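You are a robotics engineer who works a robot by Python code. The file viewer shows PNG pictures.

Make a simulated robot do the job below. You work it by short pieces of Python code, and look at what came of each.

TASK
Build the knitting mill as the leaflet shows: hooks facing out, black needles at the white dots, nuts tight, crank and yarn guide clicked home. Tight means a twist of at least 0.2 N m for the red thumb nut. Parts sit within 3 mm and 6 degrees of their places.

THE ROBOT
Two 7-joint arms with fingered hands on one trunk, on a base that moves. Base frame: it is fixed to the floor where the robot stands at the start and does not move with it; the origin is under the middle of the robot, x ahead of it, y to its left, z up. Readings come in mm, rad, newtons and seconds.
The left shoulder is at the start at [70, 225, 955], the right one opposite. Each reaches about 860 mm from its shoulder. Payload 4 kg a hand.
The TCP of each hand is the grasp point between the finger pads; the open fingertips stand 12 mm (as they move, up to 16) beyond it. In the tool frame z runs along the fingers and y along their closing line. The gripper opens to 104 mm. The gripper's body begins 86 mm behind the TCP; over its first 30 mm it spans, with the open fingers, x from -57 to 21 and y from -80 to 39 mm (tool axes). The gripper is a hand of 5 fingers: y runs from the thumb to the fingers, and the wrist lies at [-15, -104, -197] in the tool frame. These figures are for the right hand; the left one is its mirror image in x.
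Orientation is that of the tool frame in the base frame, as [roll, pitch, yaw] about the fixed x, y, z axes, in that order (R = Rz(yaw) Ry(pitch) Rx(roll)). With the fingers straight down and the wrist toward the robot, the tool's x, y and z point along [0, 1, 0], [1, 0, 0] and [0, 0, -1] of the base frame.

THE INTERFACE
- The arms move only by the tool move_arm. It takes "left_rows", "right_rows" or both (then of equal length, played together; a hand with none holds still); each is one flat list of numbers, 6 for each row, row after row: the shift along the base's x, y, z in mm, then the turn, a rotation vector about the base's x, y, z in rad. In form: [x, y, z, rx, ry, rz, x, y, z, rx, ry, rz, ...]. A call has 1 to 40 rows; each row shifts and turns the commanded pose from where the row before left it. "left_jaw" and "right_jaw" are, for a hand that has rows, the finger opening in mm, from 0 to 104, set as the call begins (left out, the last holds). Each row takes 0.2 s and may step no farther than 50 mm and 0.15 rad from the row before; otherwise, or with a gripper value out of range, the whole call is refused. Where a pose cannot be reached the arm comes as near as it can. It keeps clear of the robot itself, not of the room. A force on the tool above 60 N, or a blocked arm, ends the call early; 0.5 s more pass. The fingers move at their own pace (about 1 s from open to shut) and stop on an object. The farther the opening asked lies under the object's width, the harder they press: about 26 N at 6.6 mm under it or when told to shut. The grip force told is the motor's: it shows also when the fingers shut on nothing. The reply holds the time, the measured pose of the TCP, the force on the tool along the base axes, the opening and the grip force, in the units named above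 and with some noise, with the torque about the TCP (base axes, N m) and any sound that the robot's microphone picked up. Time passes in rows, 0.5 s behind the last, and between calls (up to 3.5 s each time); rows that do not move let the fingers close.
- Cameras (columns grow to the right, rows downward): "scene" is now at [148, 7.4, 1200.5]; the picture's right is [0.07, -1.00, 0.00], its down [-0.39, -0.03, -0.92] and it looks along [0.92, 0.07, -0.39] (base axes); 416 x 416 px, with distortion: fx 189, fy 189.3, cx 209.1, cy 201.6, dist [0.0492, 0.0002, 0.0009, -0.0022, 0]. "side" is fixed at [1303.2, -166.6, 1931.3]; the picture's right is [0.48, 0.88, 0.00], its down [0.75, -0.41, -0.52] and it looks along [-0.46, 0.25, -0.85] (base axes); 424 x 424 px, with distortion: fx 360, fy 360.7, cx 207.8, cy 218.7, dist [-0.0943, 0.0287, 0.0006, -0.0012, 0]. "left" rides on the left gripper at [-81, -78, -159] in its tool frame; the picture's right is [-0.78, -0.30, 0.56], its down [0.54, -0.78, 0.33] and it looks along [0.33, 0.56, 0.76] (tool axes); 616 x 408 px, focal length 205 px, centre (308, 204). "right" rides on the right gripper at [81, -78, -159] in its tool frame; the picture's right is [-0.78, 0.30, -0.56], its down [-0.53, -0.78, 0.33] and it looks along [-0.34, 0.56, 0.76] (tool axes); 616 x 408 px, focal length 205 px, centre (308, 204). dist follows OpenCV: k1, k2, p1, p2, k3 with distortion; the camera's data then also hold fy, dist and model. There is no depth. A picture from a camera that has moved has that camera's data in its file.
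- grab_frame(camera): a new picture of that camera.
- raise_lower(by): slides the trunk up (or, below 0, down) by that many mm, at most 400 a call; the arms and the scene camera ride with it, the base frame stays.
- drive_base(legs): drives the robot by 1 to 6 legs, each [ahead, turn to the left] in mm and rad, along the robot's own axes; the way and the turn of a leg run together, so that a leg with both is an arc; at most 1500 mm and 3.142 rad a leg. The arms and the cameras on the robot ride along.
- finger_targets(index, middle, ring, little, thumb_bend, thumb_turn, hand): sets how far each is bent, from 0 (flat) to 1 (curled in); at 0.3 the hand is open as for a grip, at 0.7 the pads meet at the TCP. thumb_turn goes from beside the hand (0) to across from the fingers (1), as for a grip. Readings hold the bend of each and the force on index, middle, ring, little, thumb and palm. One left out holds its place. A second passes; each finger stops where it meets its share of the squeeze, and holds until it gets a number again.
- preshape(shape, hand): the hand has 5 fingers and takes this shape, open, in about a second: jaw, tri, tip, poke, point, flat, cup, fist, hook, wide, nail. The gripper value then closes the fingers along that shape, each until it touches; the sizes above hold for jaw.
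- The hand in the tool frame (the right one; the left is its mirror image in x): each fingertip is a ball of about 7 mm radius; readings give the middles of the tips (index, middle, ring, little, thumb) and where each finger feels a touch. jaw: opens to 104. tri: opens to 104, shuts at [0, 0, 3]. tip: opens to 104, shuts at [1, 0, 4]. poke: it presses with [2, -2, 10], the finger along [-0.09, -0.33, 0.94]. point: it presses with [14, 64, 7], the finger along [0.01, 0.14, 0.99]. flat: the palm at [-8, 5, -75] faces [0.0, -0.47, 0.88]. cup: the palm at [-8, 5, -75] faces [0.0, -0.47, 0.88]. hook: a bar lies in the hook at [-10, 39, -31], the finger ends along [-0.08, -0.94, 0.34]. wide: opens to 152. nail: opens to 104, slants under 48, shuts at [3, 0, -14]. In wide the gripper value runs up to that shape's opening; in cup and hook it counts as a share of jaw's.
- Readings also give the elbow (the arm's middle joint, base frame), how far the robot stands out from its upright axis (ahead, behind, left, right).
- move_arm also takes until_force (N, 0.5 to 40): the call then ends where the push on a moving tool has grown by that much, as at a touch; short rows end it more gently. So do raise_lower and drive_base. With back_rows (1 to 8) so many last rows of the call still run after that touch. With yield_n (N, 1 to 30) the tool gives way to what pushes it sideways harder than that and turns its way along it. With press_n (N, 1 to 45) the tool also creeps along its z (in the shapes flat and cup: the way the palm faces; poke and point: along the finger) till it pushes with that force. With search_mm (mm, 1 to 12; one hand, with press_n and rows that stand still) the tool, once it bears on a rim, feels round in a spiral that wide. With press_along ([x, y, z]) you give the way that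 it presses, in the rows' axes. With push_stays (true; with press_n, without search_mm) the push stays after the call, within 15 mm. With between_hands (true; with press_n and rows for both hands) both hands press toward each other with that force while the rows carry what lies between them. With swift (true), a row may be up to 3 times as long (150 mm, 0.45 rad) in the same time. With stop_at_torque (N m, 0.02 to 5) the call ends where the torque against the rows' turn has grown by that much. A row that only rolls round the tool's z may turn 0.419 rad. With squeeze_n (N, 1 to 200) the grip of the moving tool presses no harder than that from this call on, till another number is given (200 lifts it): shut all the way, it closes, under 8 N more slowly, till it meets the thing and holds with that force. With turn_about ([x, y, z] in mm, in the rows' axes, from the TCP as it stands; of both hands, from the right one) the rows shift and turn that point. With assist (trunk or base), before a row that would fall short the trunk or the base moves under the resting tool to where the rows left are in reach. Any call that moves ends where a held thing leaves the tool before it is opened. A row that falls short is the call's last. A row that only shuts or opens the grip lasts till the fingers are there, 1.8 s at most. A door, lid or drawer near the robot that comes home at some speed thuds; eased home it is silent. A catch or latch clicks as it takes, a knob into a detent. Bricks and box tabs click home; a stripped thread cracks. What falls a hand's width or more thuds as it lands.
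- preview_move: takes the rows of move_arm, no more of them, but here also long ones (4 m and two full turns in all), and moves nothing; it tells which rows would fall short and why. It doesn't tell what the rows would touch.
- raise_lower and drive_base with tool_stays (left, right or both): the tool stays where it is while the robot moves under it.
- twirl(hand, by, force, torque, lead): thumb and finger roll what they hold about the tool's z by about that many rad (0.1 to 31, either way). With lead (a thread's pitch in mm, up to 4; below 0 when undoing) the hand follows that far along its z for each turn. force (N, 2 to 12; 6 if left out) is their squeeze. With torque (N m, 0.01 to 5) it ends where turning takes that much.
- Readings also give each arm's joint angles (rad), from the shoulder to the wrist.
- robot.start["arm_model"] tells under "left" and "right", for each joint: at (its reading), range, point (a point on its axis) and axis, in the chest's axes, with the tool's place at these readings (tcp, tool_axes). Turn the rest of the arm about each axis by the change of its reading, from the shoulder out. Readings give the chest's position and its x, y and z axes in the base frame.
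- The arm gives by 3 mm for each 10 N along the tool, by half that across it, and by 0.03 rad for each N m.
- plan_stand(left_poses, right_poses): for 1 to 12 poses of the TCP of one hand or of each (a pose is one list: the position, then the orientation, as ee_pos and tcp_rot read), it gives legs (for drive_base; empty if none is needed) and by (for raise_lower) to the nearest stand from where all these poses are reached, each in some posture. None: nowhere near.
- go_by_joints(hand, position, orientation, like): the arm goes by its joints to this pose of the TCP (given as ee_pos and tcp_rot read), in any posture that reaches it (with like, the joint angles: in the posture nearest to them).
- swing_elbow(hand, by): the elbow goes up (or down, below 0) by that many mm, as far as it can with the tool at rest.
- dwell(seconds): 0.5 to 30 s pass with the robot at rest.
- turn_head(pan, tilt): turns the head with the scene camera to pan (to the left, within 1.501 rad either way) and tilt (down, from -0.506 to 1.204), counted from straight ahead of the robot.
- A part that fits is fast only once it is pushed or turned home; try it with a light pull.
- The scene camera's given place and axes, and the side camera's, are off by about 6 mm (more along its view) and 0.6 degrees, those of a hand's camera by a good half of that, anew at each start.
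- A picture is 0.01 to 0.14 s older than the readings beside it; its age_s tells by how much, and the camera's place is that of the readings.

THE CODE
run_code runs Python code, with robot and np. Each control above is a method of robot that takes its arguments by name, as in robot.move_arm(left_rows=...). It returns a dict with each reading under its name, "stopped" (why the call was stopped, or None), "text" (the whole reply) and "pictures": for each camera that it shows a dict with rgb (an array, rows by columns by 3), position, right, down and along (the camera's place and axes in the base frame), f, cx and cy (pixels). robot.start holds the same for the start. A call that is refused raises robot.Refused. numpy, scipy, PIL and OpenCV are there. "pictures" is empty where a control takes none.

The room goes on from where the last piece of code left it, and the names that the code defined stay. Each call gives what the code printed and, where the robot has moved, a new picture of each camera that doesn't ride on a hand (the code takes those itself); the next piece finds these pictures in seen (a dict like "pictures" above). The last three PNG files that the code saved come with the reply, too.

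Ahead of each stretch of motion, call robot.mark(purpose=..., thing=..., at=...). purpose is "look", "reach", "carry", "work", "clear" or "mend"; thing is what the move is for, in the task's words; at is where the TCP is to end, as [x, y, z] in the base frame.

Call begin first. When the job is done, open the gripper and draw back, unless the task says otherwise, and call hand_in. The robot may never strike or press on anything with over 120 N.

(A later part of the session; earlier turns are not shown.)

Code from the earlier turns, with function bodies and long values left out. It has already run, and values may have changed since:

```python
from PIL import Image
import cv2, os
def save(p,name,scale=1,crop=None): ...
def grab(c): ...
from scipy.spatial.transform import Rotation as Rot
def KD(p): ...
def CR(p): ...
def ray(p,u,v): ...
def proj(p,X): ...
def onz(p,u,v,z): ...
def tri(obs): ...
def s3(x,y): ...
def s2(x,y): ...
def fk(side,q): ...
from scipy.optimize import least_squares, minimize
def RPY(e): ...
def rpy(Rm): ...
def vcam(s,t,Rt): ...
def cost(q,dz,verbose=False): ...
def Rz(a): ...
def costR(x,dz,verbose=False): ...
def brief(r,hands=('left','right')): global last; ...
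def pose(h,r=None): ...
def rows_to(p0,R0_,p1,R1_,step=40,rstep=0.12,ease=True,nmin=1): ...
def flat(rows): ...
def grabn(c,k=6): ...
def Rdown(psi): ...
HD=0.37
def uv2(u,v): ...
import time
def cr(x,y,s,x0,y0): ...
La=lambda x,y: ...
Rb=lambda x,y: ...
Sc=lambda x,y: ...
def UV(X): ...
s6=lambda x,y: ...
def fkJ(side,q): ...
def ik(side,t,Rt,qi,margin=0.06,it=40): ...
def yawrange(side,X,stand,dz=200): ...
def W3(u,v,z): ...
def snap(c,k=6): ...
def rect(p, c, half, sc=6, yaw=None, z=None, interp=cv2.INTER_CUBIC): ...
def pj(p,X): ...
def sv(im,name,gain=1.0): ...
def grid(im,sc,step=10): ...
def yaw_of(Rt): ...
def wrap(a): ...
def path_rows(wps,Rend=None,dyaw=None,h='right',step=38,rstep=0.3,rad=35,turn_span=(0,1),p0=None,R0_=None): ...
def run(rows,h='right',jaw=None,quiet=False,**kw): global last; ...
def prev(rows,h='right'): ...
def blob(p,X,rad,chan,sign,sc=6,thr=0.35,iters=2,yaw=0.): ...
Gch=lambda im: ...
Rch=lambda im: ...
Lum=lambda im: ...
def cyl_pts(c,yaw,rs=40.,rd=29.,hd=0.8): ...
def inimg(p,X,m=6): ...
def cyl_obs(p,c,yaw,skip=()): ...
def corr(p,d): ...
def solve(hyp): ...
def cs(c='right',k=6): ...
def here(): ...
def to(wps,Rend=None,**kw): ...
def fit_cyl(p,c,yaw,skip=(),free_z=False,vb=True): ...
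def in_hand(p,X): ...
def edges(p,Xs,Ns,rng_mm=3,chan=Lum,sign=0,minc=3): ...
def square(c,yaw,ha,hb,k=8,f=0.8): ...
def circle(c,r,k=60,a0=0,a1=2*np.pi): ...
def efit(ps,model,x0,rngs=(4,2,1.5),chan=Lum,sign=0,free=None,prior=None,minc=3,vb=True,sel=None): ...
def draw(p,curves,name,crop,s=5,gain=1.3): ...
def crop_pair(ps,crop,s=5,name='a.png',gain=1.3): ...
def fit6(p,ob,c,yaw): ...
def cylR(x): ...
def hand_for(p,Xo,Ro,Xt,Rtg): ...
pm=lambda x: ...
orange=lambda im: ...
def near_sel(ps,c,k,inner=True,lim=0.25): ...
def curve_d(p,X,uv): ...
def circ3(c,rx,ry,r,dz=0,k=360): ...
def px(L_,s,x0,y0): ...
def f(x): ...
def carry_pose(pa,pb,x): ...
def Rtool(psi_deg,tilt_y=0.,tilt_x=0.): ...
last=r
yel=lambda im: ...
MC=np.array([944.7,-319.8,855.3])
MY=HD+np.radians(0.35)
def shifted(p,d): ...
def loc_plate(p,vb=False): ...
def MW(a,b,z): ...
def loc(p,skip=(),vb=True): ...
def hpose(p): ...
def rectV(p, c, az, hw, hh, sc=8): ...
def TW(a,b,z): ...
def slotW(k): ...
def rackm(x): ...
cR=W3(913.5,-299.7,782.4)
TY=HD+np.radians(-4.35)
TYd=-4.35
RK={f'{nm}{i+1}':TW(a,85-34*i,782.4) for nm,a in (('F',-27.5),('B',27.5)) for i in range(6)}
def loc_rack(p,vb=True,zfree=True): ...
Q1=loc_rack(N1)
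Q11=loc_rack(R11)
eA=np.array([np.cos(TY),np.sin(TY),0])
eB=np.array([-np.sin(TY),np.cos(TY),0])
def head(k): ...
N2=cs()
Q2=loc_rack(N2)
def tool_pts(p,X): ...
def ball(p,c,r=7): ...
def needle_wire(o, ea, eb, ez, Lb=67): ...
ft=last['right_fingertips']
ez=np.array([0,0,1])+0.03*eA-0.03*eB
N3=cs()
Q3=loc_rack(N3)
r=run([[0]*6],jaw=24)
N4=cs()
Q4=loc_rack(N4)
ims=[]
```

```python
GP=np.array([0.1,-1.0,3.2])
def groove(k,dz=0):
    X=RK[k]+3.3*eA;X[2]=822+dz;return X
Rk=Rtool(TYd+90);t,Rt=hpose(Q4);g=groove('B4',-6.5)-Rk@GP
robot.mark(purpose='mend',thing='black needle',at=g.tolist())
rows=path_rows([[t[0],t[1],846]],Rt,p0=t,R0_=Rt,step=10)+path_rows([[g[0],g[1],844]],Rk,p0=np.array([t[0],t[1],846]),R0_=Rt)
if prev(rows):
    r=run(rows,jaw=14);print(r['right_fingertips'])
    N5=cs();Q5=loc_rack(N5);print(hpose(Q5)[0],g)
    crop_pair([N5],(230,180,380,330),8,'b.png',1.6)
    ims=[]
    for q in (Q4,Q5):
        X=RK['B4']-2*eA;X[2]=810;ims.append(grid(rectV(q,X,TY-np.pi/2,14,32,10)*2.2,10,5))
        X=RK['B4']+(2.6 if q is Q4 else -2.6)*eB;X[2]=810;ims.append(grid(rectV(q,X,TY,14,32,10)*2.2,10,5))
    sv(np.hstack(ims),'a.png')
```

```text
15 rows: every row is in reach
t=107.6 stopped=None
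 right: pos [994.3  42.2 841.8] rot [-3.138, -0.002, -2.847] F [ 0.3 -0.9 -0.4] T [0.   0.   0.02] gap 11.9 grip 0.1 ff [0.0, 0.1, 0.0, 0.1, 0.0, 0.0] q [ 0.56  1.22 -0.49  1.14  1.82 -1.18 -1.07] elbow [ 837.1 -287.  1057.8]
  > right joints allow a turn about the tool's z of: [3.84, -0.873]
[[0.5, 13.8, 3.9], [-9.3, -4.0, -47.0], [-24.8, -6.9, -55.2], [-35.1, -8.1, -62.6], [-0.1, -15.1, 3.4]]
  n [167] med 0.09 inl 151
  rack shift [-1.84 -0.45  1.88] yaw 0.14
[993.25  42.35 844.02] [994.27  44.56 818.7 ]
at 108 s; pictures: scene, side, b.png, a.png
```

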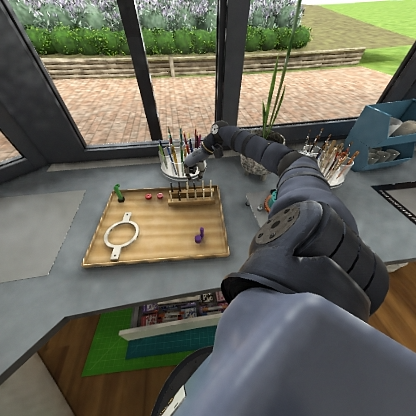

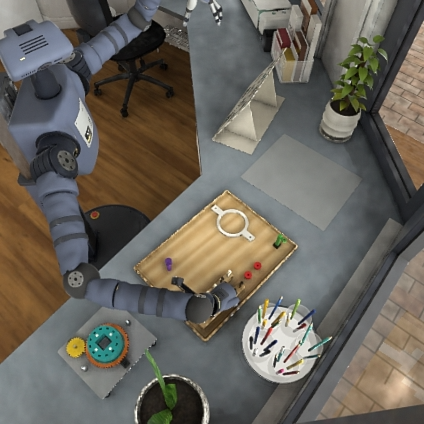

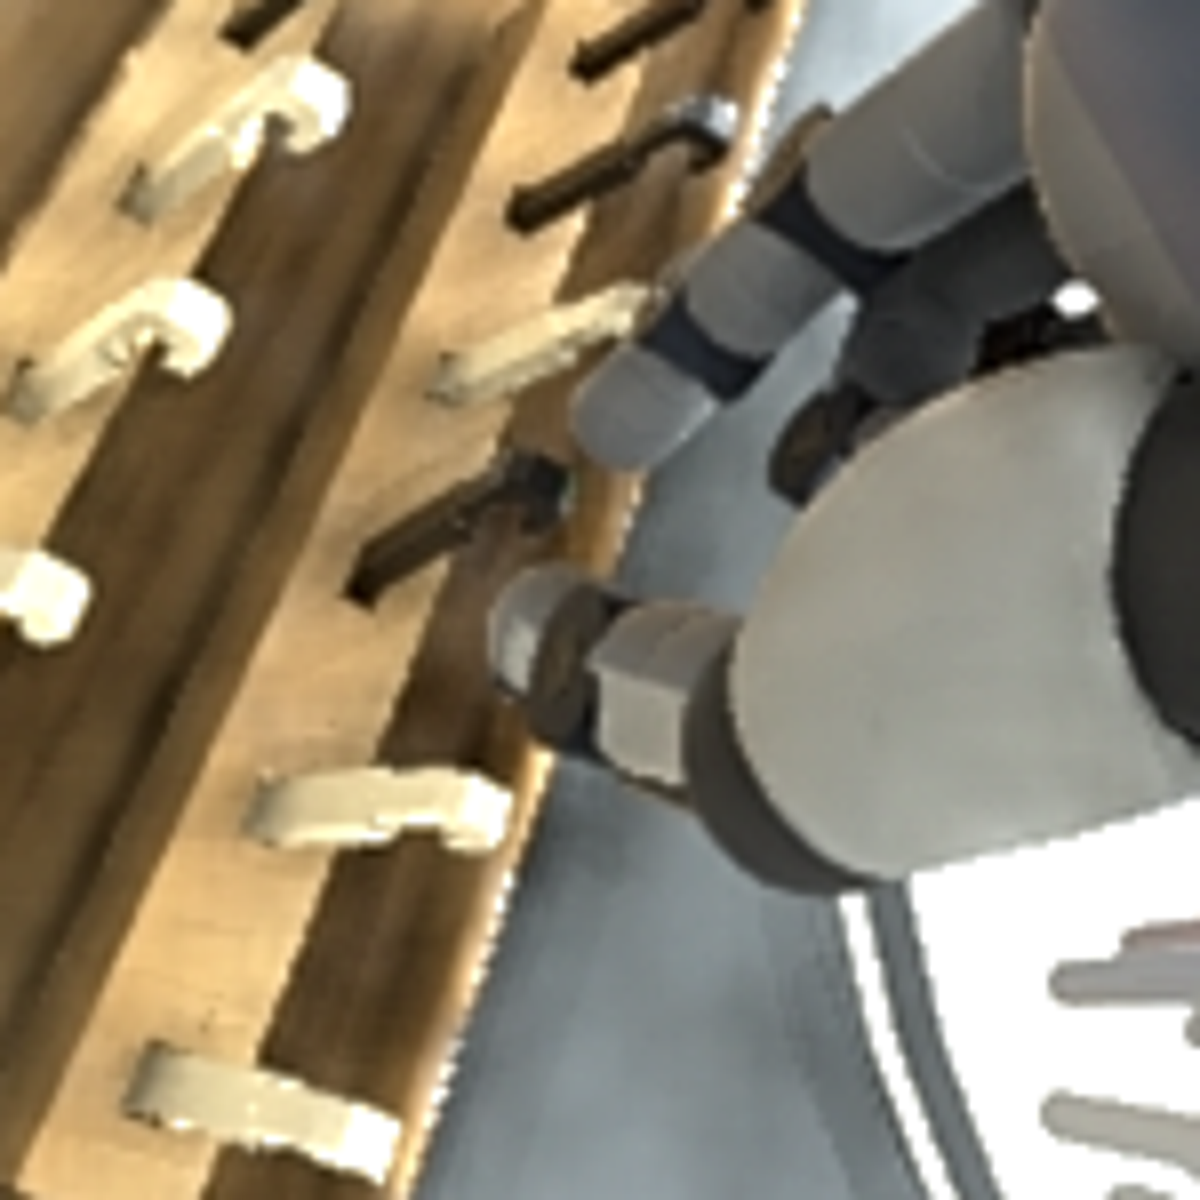

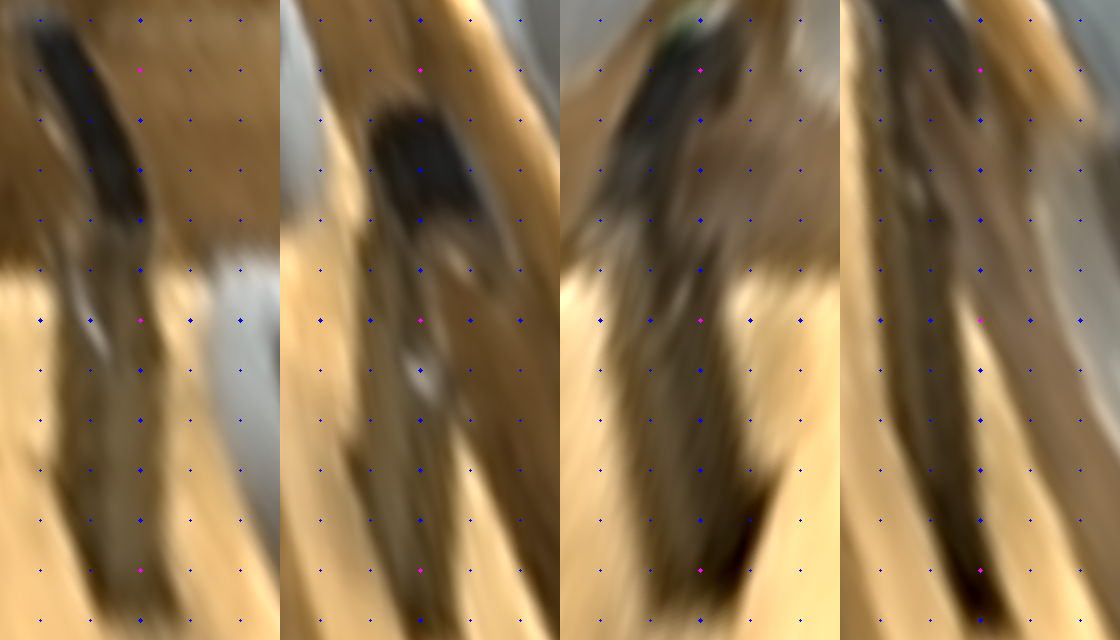

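```python
def TC(X): d=np.array(X)-cR;return np.array([d@eA,d@eB,X[2]])
X,e=tri([(Q4,*cr(333,365,10,265,210)),(Q5,*cr(540,480,8,230,180))]);print('B4 head',TC(X)-[27.5,-17,0],e)
X,e=tri([(Q1,*cr(408,475,8,220,170)),(Q5,*cr(660,290,8,230,180))]);print('B3 ~',TC(X)-[27.5,17,0],e)
X,e=tri([(Q1,*cr(470,1045,8,220,170)),(Q5,*cr(200,315,8,230,180))]);print('F4 head',TC(X)-[-27.5,-17,0],e)
X,e=tri([(Q1,*cr(205,920,8,220,170)),(Q5,*cr(320,92,8,230,180))]);print('F3 head',TC(X)-[-27.5,17,0],e)
X,e=tri([(Q1,*cr(160,340,8,220,170)),(Q5,*cr(712,115,8,230,180))]);print('B2 head',TC(X)-[27.5,51,0],e)
# silhouette model of a needle: prisms in (a,z) with half width
def prisms(L=60.,zs=-10.):
    return [(np.array([(-2,-L),(2,-L),(2,zs),(-2,zs)]),3.3),
            (np.array([(-2,zs),(1,zs),(1,3),(-2,4)]),2.6),
            (np.array([(-2,4),(1,3),(5.3,3),(8.5,2.5),(6,8.5),(-1,8.5)]),2.6),
            (np.array([(5.3,3),(5.3,-3),(8.5,-3),(8.5,2.5)]),2.6)]
def wire(o,Rn,L=60.,zs=-10.):
    P_=[]
    for poly,hb in prisms(L,zs):
        for s in (-hb,hb):
            for i in range(len(poly)):
                a,b=poly[i],poly[(i+1)%len(poly)]
                P_+=[(u,s,v) for u,v in np.linspace(a,b,max(2,int(np.linalg.norm(a-b)/1.0)))]
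    return o+np.array(P_)@Rn.T
def leanR(da,db,yaw=None):
    return Rz(TY if yaw is None else yaw)@Rot.from_rotvec([-db,da,0]).as_matrix()
def in_rack(k,da,db,dz=0,oa=0,ob=0):
    Rn=leanR(da,db);return RK[k]+oa*eA+ob*eB+Rn@[0,0,39.6+dz],Rn
ims=[draw(q,[wire(*in_rack('B4',-0.10,0.11),39.6),wire(*in_rack('B3',0.03,0.0),39.6),wire(*in_rack('B5',0.03,-0.03),39.6),wire(*in_rack('F4',0.03,-0.03),39.6)],None,c,9,1.7) for q,c in ((Q4,(235,205,320,310)),(Q5,(230,195,315,300)))]
sv(np.hstack(ims),'a.png')
```

```text
B4 head [ -1.14   4.95 829.46] [0.1, 0.1]
B3 ~ [  4.59   2.15 833.55] [0.6, 0.6]
F4 head [  7.36   0.94 829.25] [0.4, 0.4]
F3 head [  7.33   0.63 830.21] [0.6, 0.6]
B2 head [  4.27   0.4  831.34] [0.7, 0.7]
at 108 s; pictures: a.png
```

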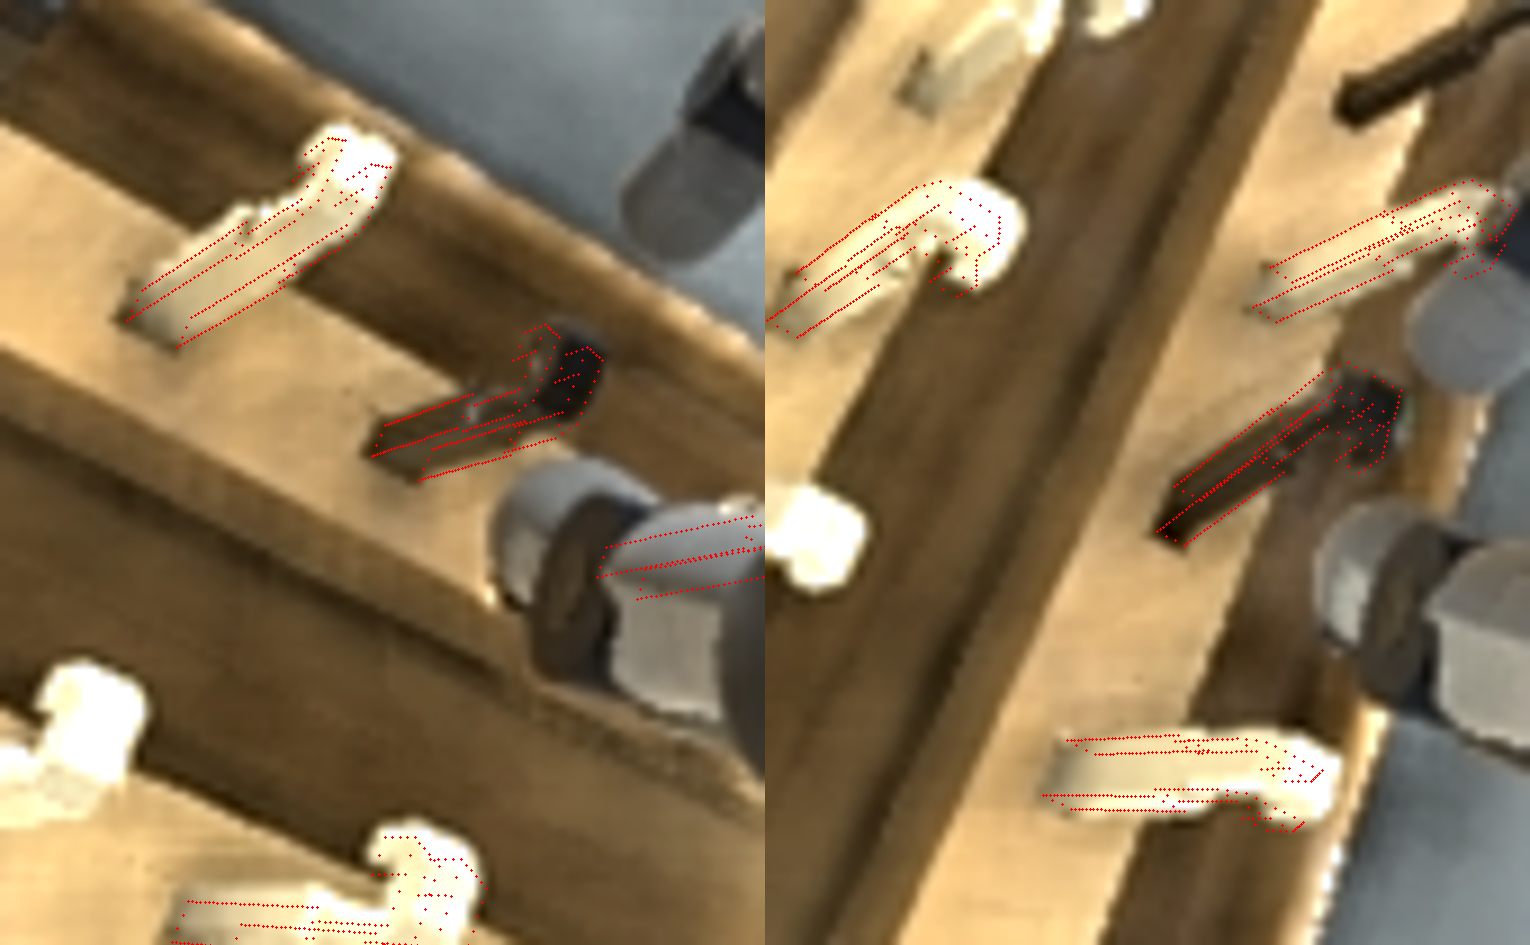

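```python
SS=4
def render(p,o,Rn,box,pr):
    x0,y0,x1,y1=box;m=np.zeros(((y1-y0)*SS,(x1-x0)*SS),np.uint8)
    for V in pr:
        uv=(pj(p,o+V@Rn.T)-[x0,y0]+.5)*SS-.5
        cv2.fillConvexPoly(m,cv2.convexHull(np.round(uv*16).astype(np.int32)),255,cv2.LINE_AA,4)
    m=cv2.resize(m.astype(np.float32)/255,(x1-x0,y1-y0),interpolation=cv2.INTER_AREA)
    return m
def solids(L=39.6,zs=-10.,top=8.5,tip=-3.,out=8.5,hw=3.3,ht=2.,nw=2.6):
    ps=[([(-ht,-L),(ht,-L),(ht,zs),(-ht,zs)],hw),([(-2,zs),(1,zs),(1,top-5.5),(-2,top-4.5)],nw),
        ([(-2,top-4.5),(1,top-5.5),(out-3.2,top-5.5),(out,top-6),(out-2.5,top),(-1,top)],nw),([(out-3.2,top-5.5),(out-3.2,tip),(out,tip),(out,top-6)],nw)]
    return [np.array([(a,s*hb,z) for a,z in poly for s in (-1,1)],float) for poly,hb in ps]
def edge_score(p,m,box,valid=None):
    x0,y0,x1,y1=box;key=('lg',)
    if 'lg' not in p:
        im=np.log(p['f32']+12);p['lg']=[cv2.Sobel(im,cv2.CV_32F,1,0,ksize=3)/8,cv2.Sobel(im,cv2.CV_32F,0,1,ksize=3)/8]
    gx,gy=[g[y0:y1,x0:x1] for g in p['lg']]
    mx=cv2.Sobel(m,cv2.CV_32F,1,0,ksize=3)/8;my=cv2.Sobel(m,cv2.CV_32F,0,1,ksize=3)/8
    d=gx*mx[...,None]+gy*my[...,None];w=np.hypot(mx,my)
    s=np.sqrt(np.sqrt((d**2).sum(-1))*w)
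    if valid is not None: s=s*valid[y0:y1,x0:x1];w=w*valid[y0:y1,x0:x1]
    return s.sum()/(w.sum()+1e-6)
def bbox(p,X,m=10):
    uv=pj(p,X);a=np.floor(uv.min(0)-m).astype(int);b=np.ceil(uv.max(0)+m).astype(int)
    return max(a[0],0),max(a[1],0),min(b[0],616),min(b[1],408)
SH=dict(zs=-10.,top=8.5,tip=-3.,out=8.5,hw=3.3,ht=2.,nw=2.6)
def fit_lean(ps,k,x0=None,vb=True,sh=None):
    pr=solids(**(sh or SH));bx=[bbox(p,np.array([RK[k],RK[k]+[0,0,49]+8*eA]),14) for p in ps]
    def sc(x):
        o,Rn=in_rack(k,x[0],x[1],0,0.4*np.tanh(x[0]/0.03),0.4*np.tanh(x[1]/0.03))
        return -np.mean([edge_score(p,render(p,o,Rn,b,pr),b) for p,b in zip(ps,bx)])
    if x0 is None:
        gs=[(a,b) for a in np.arange(-.12,.121,.02) for b in np.arange(-.12,.121,.02)];x0=gs[int(np.argmin([sc(g) for g in gs]))]
    o=minimize(sc,x0,method='Nelder-Mead',options=dict(initial_simplex=np.array(x0)+[[0,0],[.01,0],[0,.01]],xatol=1e-3,fatol=1e-4))
    if vb: print(k,'lean',o.x.round(3).tolist(),'score',round(-o.fun,3),end=' | ')
    return o.x
for k,vs in dict(F1=[Q1,Q2],F2=[Q1,Q2,Q5],F3=[Q1,Q2,Q5],F4=[Q1,Q2,Q5,Q11],F5=[Q1,Q5,Q11],F6=[Q1,Q5],B1=[Q1,Q2],B2=[Q1,Q2,Q5],B3=[Q1,Q2],B4=[Q4,Q5],B5=[Q5,Q11],B6=[Q5]).items():
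    for q in vs: fit_lean([q],k)
    print()
```

```text
F1 lean [0.049, 0.005] score 0.498 | F1 lean [0.046, 0.005] score 0.471 | 
F2 lean [-0.068, 0.094] score 0.557 | F2 lean [0.042, 0.002] score 0.566 | F2 lean [0.05, 0.012] score 0.769 | 
F3 lean [0.057, -0.002] score 0.62 | F3 lean [0.057, -0.004] score 0.611 | F3 lean [0.067, 0.023] score 0.526 | 
F4 lean [0.051, -0.004] score 0.619 | F4 lean [0.054, -0.007] score 0.618 | F4 lean [0.065, 0.012] score 0.581 | F4 lean [0.085, 0.015] score 0.568 | 
F5 lean [0.051, -0.005] score 0.551 | F5 lean [0.066, 0.006] score 0.589 | F5 lean [0.081, 0.007] score 0.607 | 
F6 lean [0.048, -0.006] score 0.5 | F6 lean [0.065, -0.0] score 0.631 | 
B1 lean [-0.075, -0.005] score 0.625 | B1 lean [0.02, 0.004] score 0.58 | 
B2 lean [-0.312, 0.061] score 0.717 | B2 lean [-0.069, 0.021] score 0.604 | B2 lean [0.018, -0.094] score 0.703 | 
B3 lean [0.07, -0.003] score 0.708 | B3 lean [0.061, -0.0] score 0.637 | 
B4 lean [-0.066, 0.105] score 0.575 | B4 lean [-0.074, 0.093] score 0.621 | 
B5 lean [0.068, 0.009] score 0.653 | B5 lean [0.099, 0.01] score 0.552 | 
B6 lean [0.063, 0.002] score 0.638 |
at 108 s; pictures: none, as the robot has not moved
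```

```python
sets=[('F3',[Q1,Q2,Q5]),('F4',[Q1,Q2,Q5,Q11]),('F5',[Q1,Q5,Q11]),('F6',[Q1,Q5]),('B3',[Q1,Q2]),('B5',[Q5,Q11]),('B6',[Q5])]
BX={(k,j):bbox(p,np.array([RK[k],RK[k]+[0,0,49]+8*eA]),12) for k,vs in sets for j,p in enumerate(vs)}
keys=list(SH)
def sc(x):
    pr=solids(**dict(zip(keys,x[4:])));s=[]
    for k,vs in sets:
        o,Rn=in_rack(k,x[0]/40,x[1]/40,0,x[2],x[3])
        s+=[edge_score(p,render(p,o,Rn,BX[k,j],pr),BX[k,j]) for j,p in enumerate(vs)]
    return -np.mean(s)
x0=np.array([2.4,0,0.4,0]+[SH[k] for k in keys]);t0=time.time()
o=minimize(sc,x0,method='Powell',bounds=[(a-2.5,a+2.5) for a in x0[:8]]+[(a-1,a+1) for a in x0[8:]],options=dict(xtol=0.03,ftol=1e-4,maxfev=1200))
print(time.time()-t0,sc(x0),o.fun,o.x[:2]/40,o.x[2:4],dict(zip(keys,o.x[4:].round(2))))
SH=dict(zip(keys,o.x[4:]));LEAN=o.x[:4].copy()
l4=fit_lean([Q4,Q5],'B4',[-0.07,0.1])
def outline(p,o,Rn,pr,box,s=9,gain=1.6,im=None,col=(255,0,0)):
    if im is None:
        im=Image.fromarray(np.clip(p['rgb']*gain,0,255).astype(np.uint8)).crop(box);im=np.array(im.resize((im.width*s,im.height*s),Image.BICUBIC))
    m=np.zeros(im.shape[:2],np.uint8)
    for V in pr:
        uv=(pj(p,o+V@Rn.T)-box[:2]+.5)*s-.5;cv2.fillConvexPoly(m,cv2.convexHull(np.round(uv*16).astype(np.int32)),255,cv2.LINE_8,4)
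    for c in cv2.findContours(m,cv2.RETR_LIST,cv2.CHAIN_APPROX_NONE)[0]:
        for u,v in c[::3,0]: im[v,u]=col
    return im
ims=[]
for q,c in ((Q4,(215,190,320,310)),(Q5,(228,178,333,298))):
    im=None
    for k in ('B2','B3','B4','B5','F3','F4'):
        a=in_rack(k,*l4,0,-.4,.4) if k=='B4' else in_rack(k,LEAN[0]/40,LEAN[1]/40,0,LEAN[2],LEAN[3])
        im=outline(q,*a,solids(**SH),c,8,im=im)
    ims.append(im)
sv(np.hstack(ims),'a.png')
```

```text
18.472157955169678 -0.5862333 -0.6139148 [ 0.04 -0.01] [1.1  0.31] {'zs': np.float64(-8.19), 'top': np.float64(9.45), 'tip': np.float64(-2.04), 'out': np.float64(8.19), 'hw': np.float64(3.62), 'ht': np.float64(2.13), 'nw': np.float64(2.68)}
B4 lean [-0.067, 0.106] score 0.584 |
at 108 s; pictures: a.png
```

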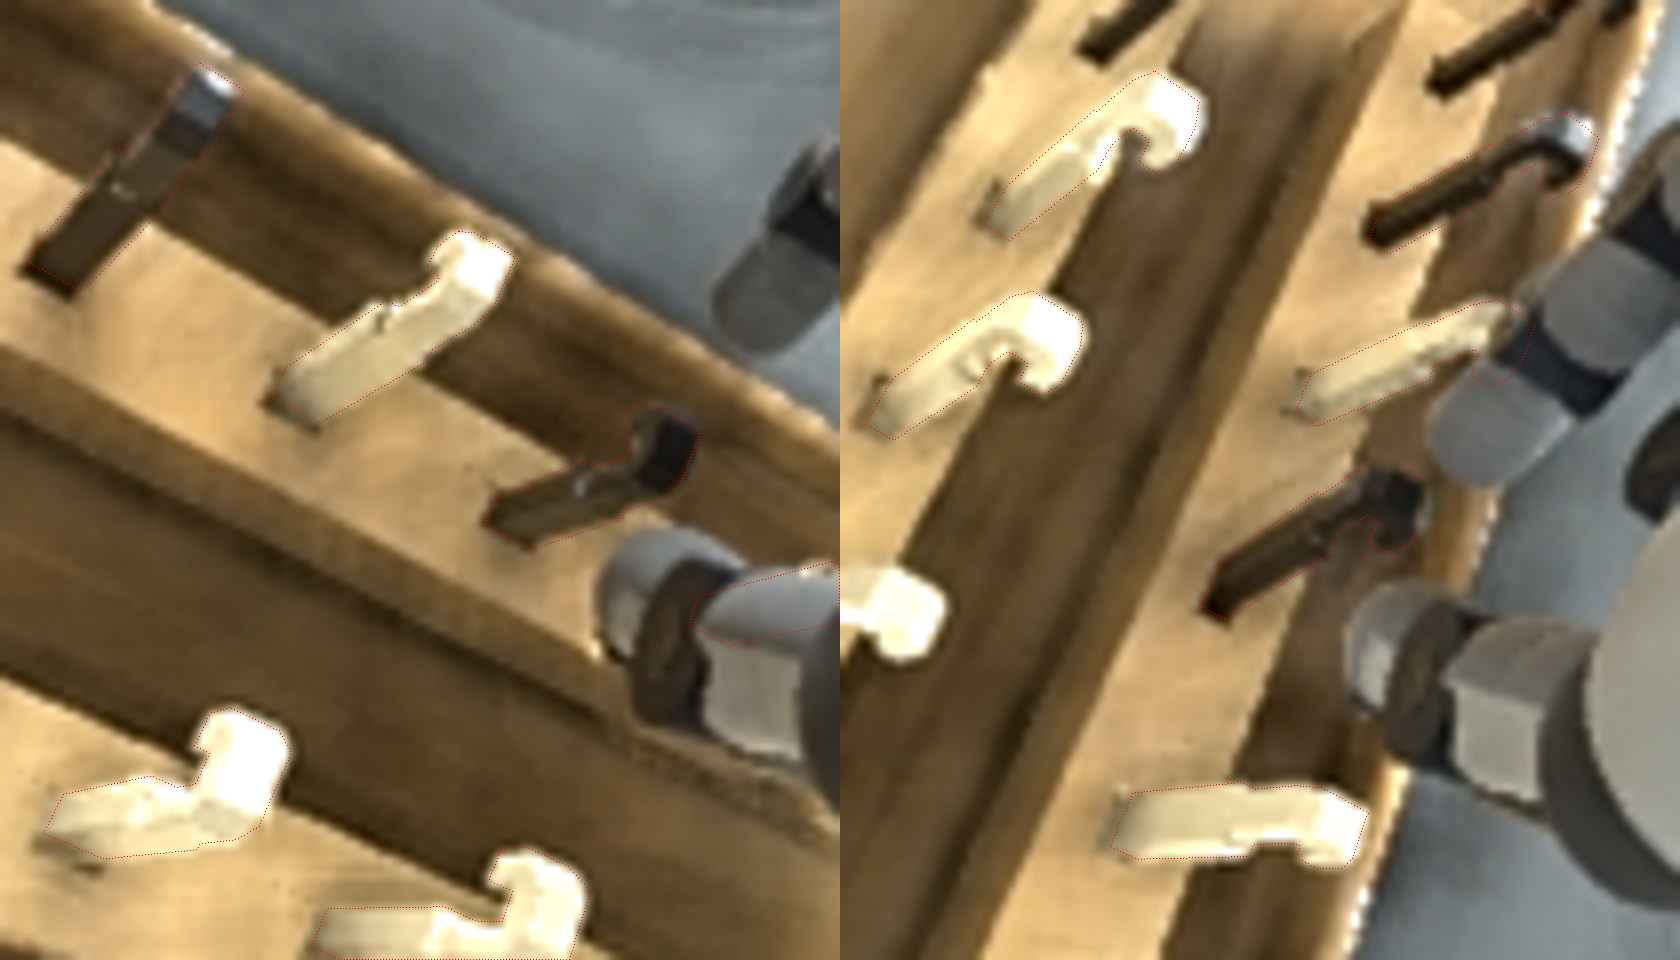

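```python
GP=np.array([0.25,-0.8,3.6]);GZ=1.3
def groove(k,lean=None):
    o,Rn=in_rack(k,LEAN[0]/40,LEAN[1]/40,0,LEAN[2],LEAN[3]) if lean is None else in_rack(k,*lean)
    return o+Rn@[3.1,0,GZ]
G4=groove('B4',(*l4,0,-.4,.4));print(TC(G4),TC(groove('B2')))
t,Rt=hpose(Q5);g=G4-1.6*eB-Rk@GP
robot.mark(purpose='reach',thing='black needle',at=g.tolist())
r=run(path_rows([[g[0],g[1],840],g],Rk,p0=t,R0_=Rt,step=6,rad=2,turn_span=(0,.4)),until_force=2)
N6=cs();Q6=loc_rack(N6);print(in_hand(Q6,G4),r['right_fingertips'])
if not r['stopped']:
    d=-2.0*eB
    r=run([[d[0],d[1],0,0,0,0],[0]*6,[0]*6,[0]*6,[0]*6],jaw=0.5,squeeze_n=7);print(r['right_fingertips'],r.get('right_touch'))
N7=cs();crop_pair([N6,N7],(265,210,335,280),10,'b.png',1.8)
```

```text
[ 27.45 -12.26 823.19] [ 33.31  51.05 823.15]
t=108.9 stopped=None
 right: pos [992.4  46.3 825.1] rot [-3.14, -0.001, -2.849] F [ 0.   1.2 -0.8] T [0.   0.01 0.  ] gap 11.9 grip 0.2 ff [0.1, 0.0, 0.1, 0.1, 0.1, 0.1] q [ 0.54  1.2  -0.49  1.13  1.81 -1.16 -1.08] elbow [ 833.5 -283.1 1049.1]
  > right joints allow a turn about the tool's z of: [3.84, -0.873]
  n [162] med 0.08 inl 145
  rack shift [0.01 0.89 2.  ] yaw 0.11
[0.35 0.67 4.73] [[0.5, 13.8, 3.9], [-9.3, -4.0, -47.0], [-24.8, -6.9, -55.2], [-35.1, -8.1, -62.6], [-0.1, -15.1, 3.4]]
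t=110.4 stopped=None
 right: pos [992.7  45.2 824.6] rot [-3.14, -0.003, -2.849] F [-1.3  0.9 -0.6] T [-0.03 -0.01  0.  ] gap 0.0 grip 7.0 ff [8.2, 0.1, 0.1, 0.1, 8.0, 0.1] q [ 0.54  1.2  -0.49  1.13  1.81 -1.16 -1.08] elbow [ 833.7 -285.7 1049.5]
  > left_mean force: [0.01, -0.22, -0.08]
  > right_mean force: [0.04, 0.23, 0.13]
  > right joints allow a turn about the tool's z of: [3.84, -0.873]
[[2.2, 4.7, 4.1], [-9.2, -4.9, -53.6], [-24.5, -7.0, -60.7], [-35.6, -8.0, -67.4], [-0.6, -11.1, 3.5]] [[1.7, -0.5, 4.2], None, None, None, [0.2, -5.6, 2.5]]
at 110 s; pictures: scene, side, b.png
```

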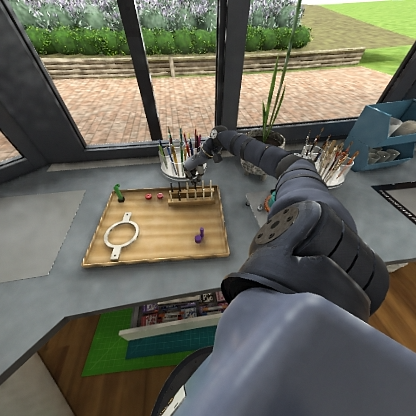

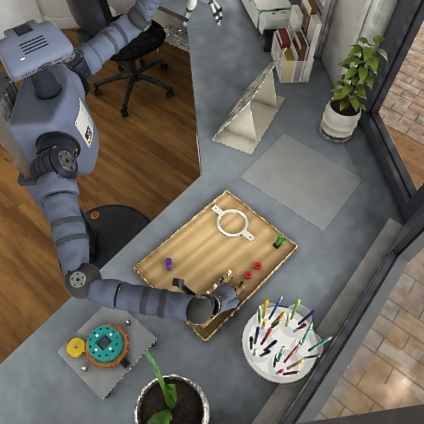

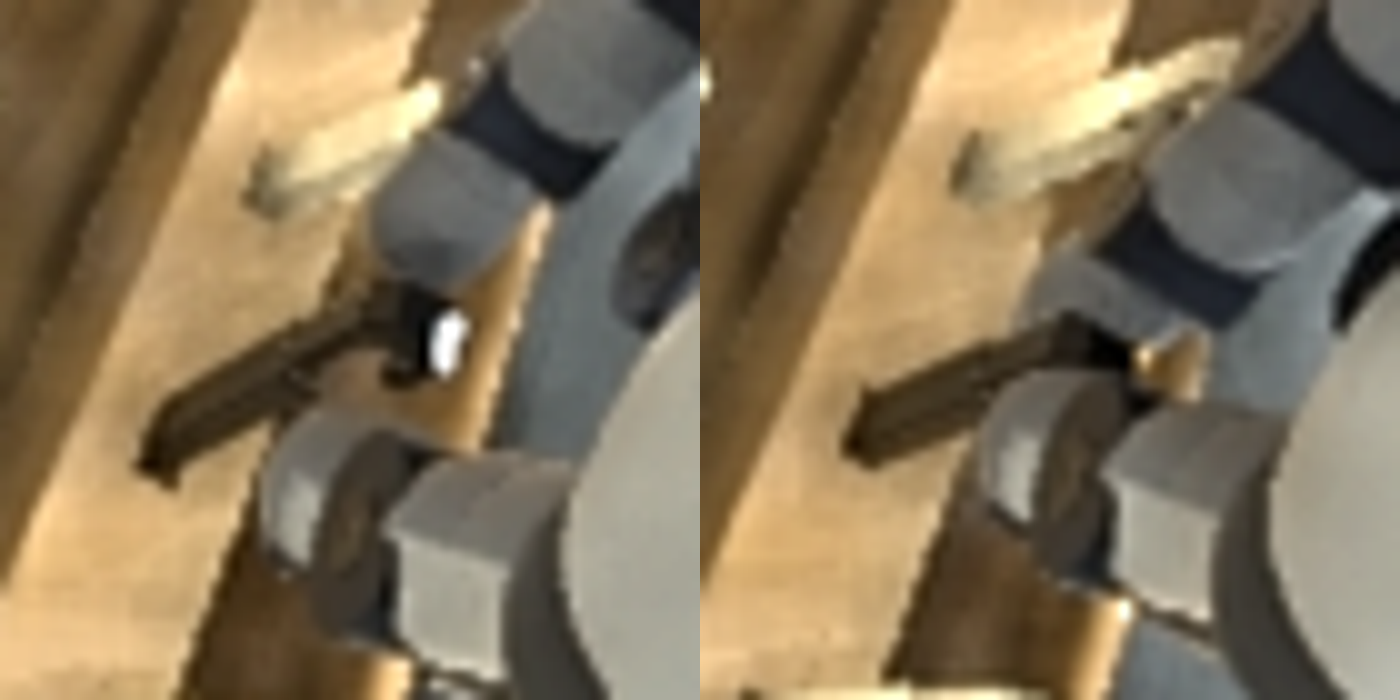

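```python
Q7=loc_rack(N7);t,Rt=hpose(Q7);HC=np.array([0.95,-3.05,3.35]);print('head in rack',TC(t+Rt@HC))
def slotW(k): return MC+40.05*np.array([np.cos(MY+k*np.pi/6),np.sin(MY+k*np.pi/6),0])
MY=HD+np.radians(0.6)
Rs=Rdown(MY+np.pi/2);S=slotW(0);g=S+[0,0,67+6]-Rs@(HC+[3.1,0,0])
rows=[[0,0,6,0,0,0],[0,0,12,0,0,0]]+path_rows([t+[0,0,105],g+[0,0,8]+np.append(uv2(20,40),0),g],Rs,p0=t+[0,0,18],R0_=Rt,turn_span=(0.2,0.9),rad=40)
if prev(rows):
    robot.mark(purpose='carry',thing='black needle',at=(g-[0,0,34]).tolist())
    r=run(rows);print(r['right_fingertips'],r.get('right_touch'))
    N8=cs();save(N8,'r.png',2);crop_pair([N7,N8],(255,215,325,285),11,'b.png',1.6)
    Q8=loc(N8)
```

```text
n [156] med 0.07 inl 144
  rack shift [0.63 0.6  2.95] yaw 0.14
head in rack [ 26.95 -17.81 824.37]
15 rows: every row is in reach
t=113.9 stopped=None
 right: pos [ 986.3 -302.8  927.4] rot [3.135, 0.006, -2.764] F [-0.5 -1.1  0. ] T [ 0.01  0.   -0.02] gap 0.0 grip 7.3 ff [8.0, 0.0, 0.0, 0.0, 8.0, 0.1] q [ 1.14  2.07 -1.56  1.28  2.55 -1.37 -1.78] elbow [ 749.8 -475.2 1204.7]
  > right joints allow a turn about the tool's z of: [2.094, -1.571]
[[2.2, 4.7, 4.1], [-7.2, -3.2, -59.3], [-24.7, -5.1, -65.2], [-36.7, -5.8, -70.9], [-0.6, -11.1, 3.5]] [[0.4, -0.7, 3.7], None, None, None, [0.7, -6.7, 3.3]]
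cyl [ 945.18 -320.71  856.72] UV [ 765.24 -640.8   856.72] yaw 0.83 n 16 med res 0.05 max 0.28
at 114 s; pictures: scene, side, r.png, b.png
```

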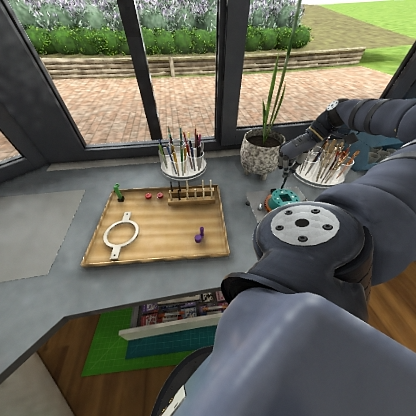

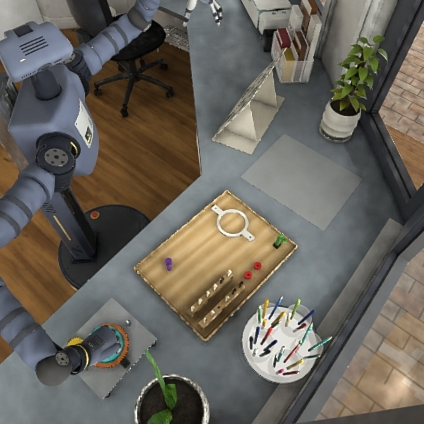

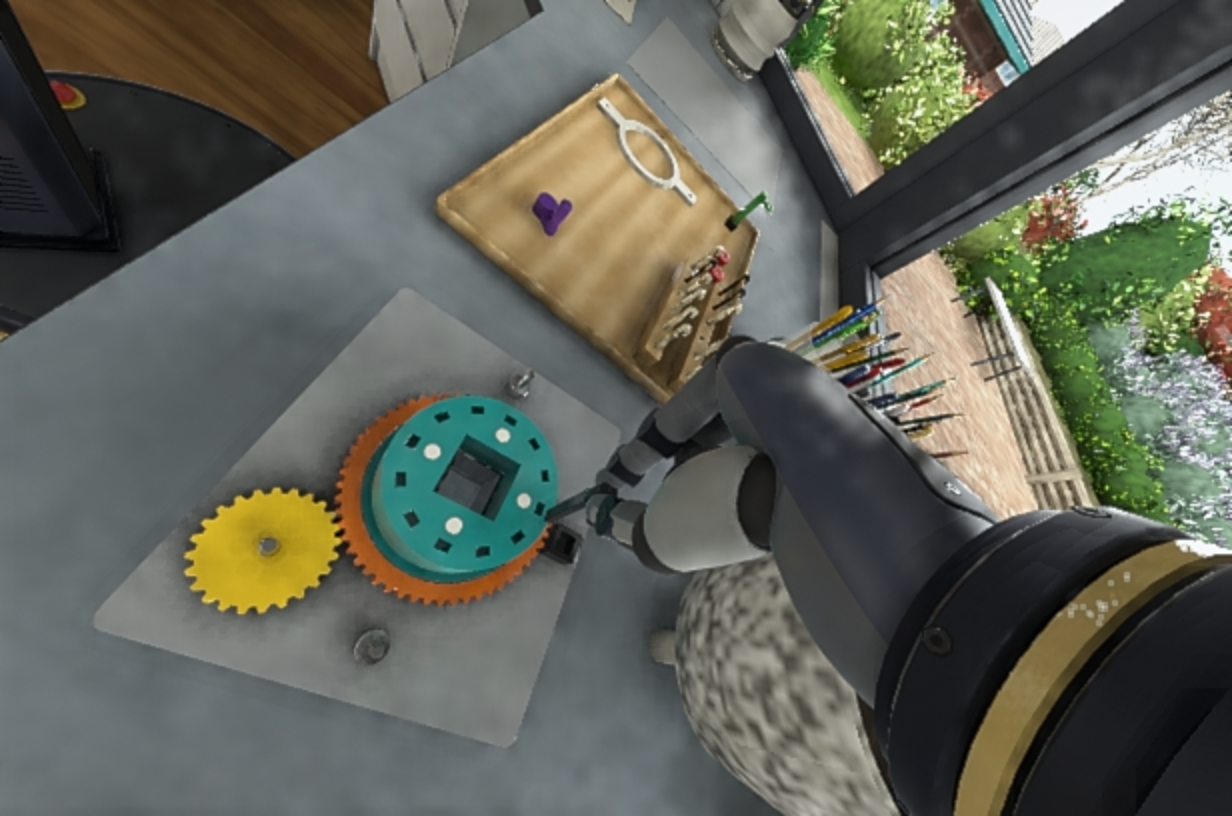

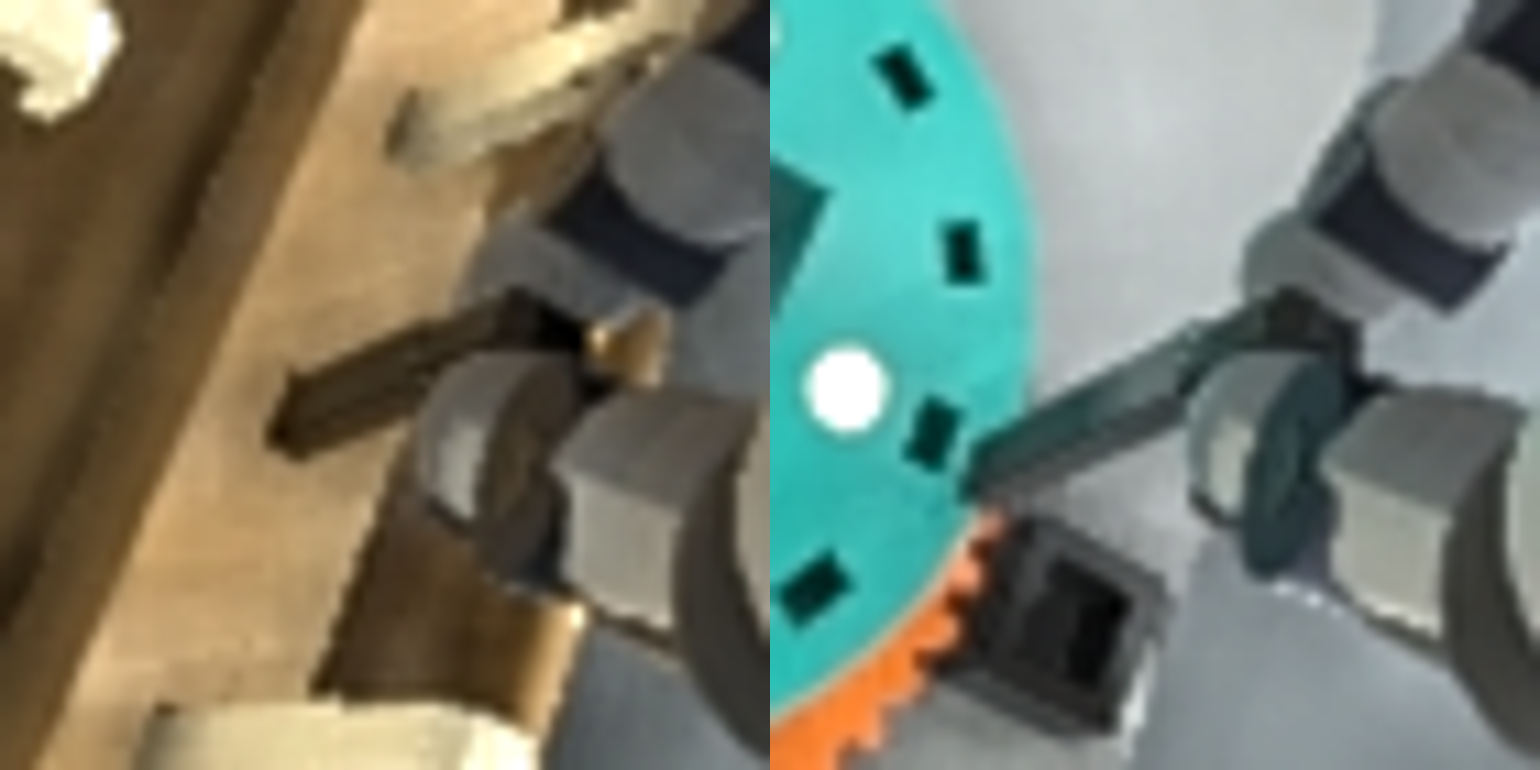

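```python
def held(p,x,HCv=None):
    """x: lean a, lean b, yaw, dx, dy (head offset); needle frame: a = hook = -tool x, b = tool y, up = -tool z"""
    t,Rt=hpose(p);B=np.array([[-1,0,0],[0,1,0],[0,0,-1.]]).T
    Rn=Rt@B@Rot.from_rotvec([-x[1],x[0],0]).as_matrix()@Rz(x[2])
    hc=(HC if HCv is None else HCv)+[x[3],x[4],0]
    return t+Rt@hc-Rn@[3.1,0,GZ],Rn
VAL=np.ones((408,616),np.float32)
cv2.fillPoly(VAL,[np.array([(292,251),(296,247),(299,241),(295,241),(296,232),(330,205),(340,290),(292,275)],np.int32)],0)
box=(262,228,312,275)
def fit_held(p,x0,L,free,prior=(0,0,0.05,0.02,0.02,0),vb=True):
    x0=np.append(np.array(x0[:5],float),L);scale=np.array([.02,.02,.15,1,1,3]);prior=np.array(prior)
    def sc(z):
        x=x0.copy();x[free]+=z*scale[free];o,Rn=held(p,x)
        return -edge_score(p,render(p,o,Rn,box,solids(L=x[5],**SH)),box,VAL)+np.sum(prior*((x-x0)/scale)**2)
    n_=len(free);best=None
    for rep in range(2):
        z0=np.zeros(n_) if best is None else best.x
        best=minimize(sc,z0,method='Nelder-Mead',options=dict(initial_simplex=z0+np.vstack([np.zeros(n_),np.eye(n_)*0.6]),xatol=.02,fatol=1e-4))
    x=x0.copy();x[free]+=best.x*scale[free]
    if vb: print('held',x.round(3).tolist(),round(-best.fun,3))
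    return x
SH.update(hw=3.5,ht=2.0)
x7=fit_held(Q7,[-0.07,-0.02,0,0,0],41,[0,1,2,3,4],(0,0,0.02,0.02,0.02,0))
o,Rn=held(Q7,x7);print('at rack top',TC(o-41*Rn[:,2]))
for L in (56,59,62,65):
    x8=fit_held(Q8,[x7[0]-(L-60)*-0.005,x7[1]+(L-60)*0.005,*x7[2:5]],L,[0,1,2,3,4],(0,0,0.02,0.02,0.02,0))
    o,Rn=held(Q8,x8);print('   tip - slot',Rz(-MY)@(o-L*Rn[:,2]-slotW(0)))
    if L==59: xs=x8
sv(np.hstack([outline(Q7,*held(Q7,x7),solids(L=41,**SH),box,15),outline(Q8,*held(Q8,xs),solids(L=59,**SH),box,15)]),'a.png')
```

```text
held [-0.073, -0.025, -0.014, -0.328, -0.347, 41.0] 0.745
at rack top [ 27.13 -17.12 781.97]
held [-0.101, -0.025, -0.037, -0.626, -0.559, 56.0] 0.608
   tip - slot [ 5.8  -1.05 12.41]
held [-0.071, 0.024, -0.048, -0.456, -0.492, 59.0] 0.643
   tip - slot [ 4.15 -3.77  9.33]
held [-0.083, 0.006, -0.046, -0.52, -0.51, 62.0] 0.644
   tip - slot [ 5.22 -2.74  6.36]
held [-0.096, -0.008, -0.048, -0.525, -0.492, 65.0] 0.645
   tip - slot [ 6.31 -1.81  3.42]
at 114 s; pictures: a.png
```

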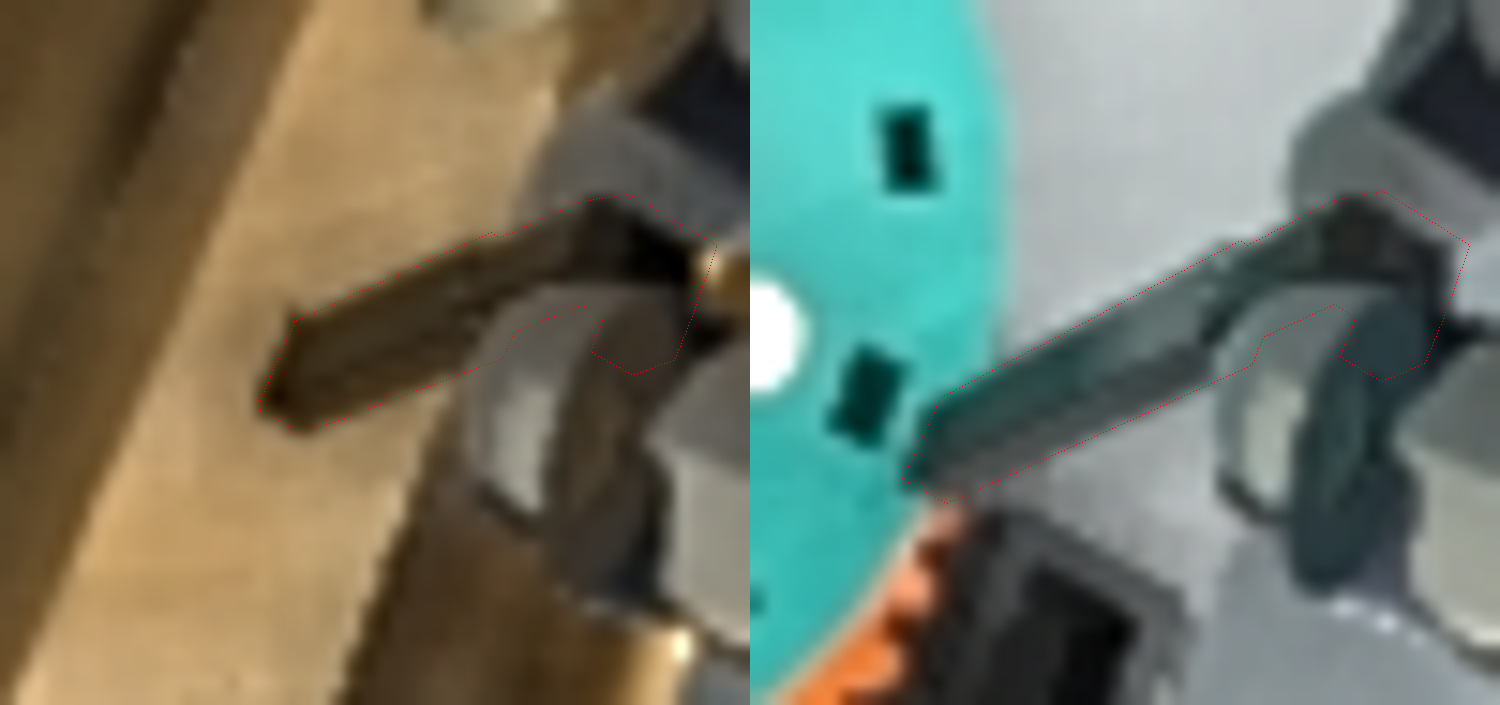

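```python
def aim(p,x,k,h):
    """hand pose that puts the held needle upright with its end h above slot k"""
    o,Rn=held(p,x);tip=o-x[5]*Rn[:,2]
    return hand_for(p,tip,Rn,slotW(k)+[0,0,h],Rz(MY+k*np.pi/6))
x8=fit_held(Q8,[-0.077,0.015,-0.045,-0.5,-0.5],60.5,[0,1,2,3,4],(0,0,0.02,0.02,0.02,0))
tg,Rg=aim(Q8,x8,0,7.5);t,Rt=hpose(Q8);print(tg-t)
rows=path_rows([tg],Rg,p0=t,R0_=Rt,step=4,rstep=0.04)
r=run(rows,quiet=True)
N9=cs();Q9=loc(N9,skip=(0,));x9=fit_held(Q9,x8,60.5,[0,1],(0,0,0.02,0.02,0.02,0));o,Rn=held(Q9,x9);e=o-60.5*Rn[:,2]-slotW(0);print('tip-slot',Rz(-MY)@e,'axis',Rn[:,2])
sv(outline(Q9,o,Rn,solids(L=60.5,**SH),box,15),'a.png')
```

```text
held [-0.076, 0.013, -0.078, -0.582, -0.606, 60.5] 0.647
[-0.84  2.76 -0.4 ]
cyl [ 945.04 -320.03  856.27] UV [ 765.35 -640.12  856.27] yaw 0.87 n 15 med res 0.07 max 0.25
held [-0.056, 0.017, -0.078, -0.582, -0.606, 60.5] 0.67
tip-slot [-0.06  1.25  7.93] axis [0.02 0.02 1.  ]
at 115 s; pictures: scene, side, a.png
```

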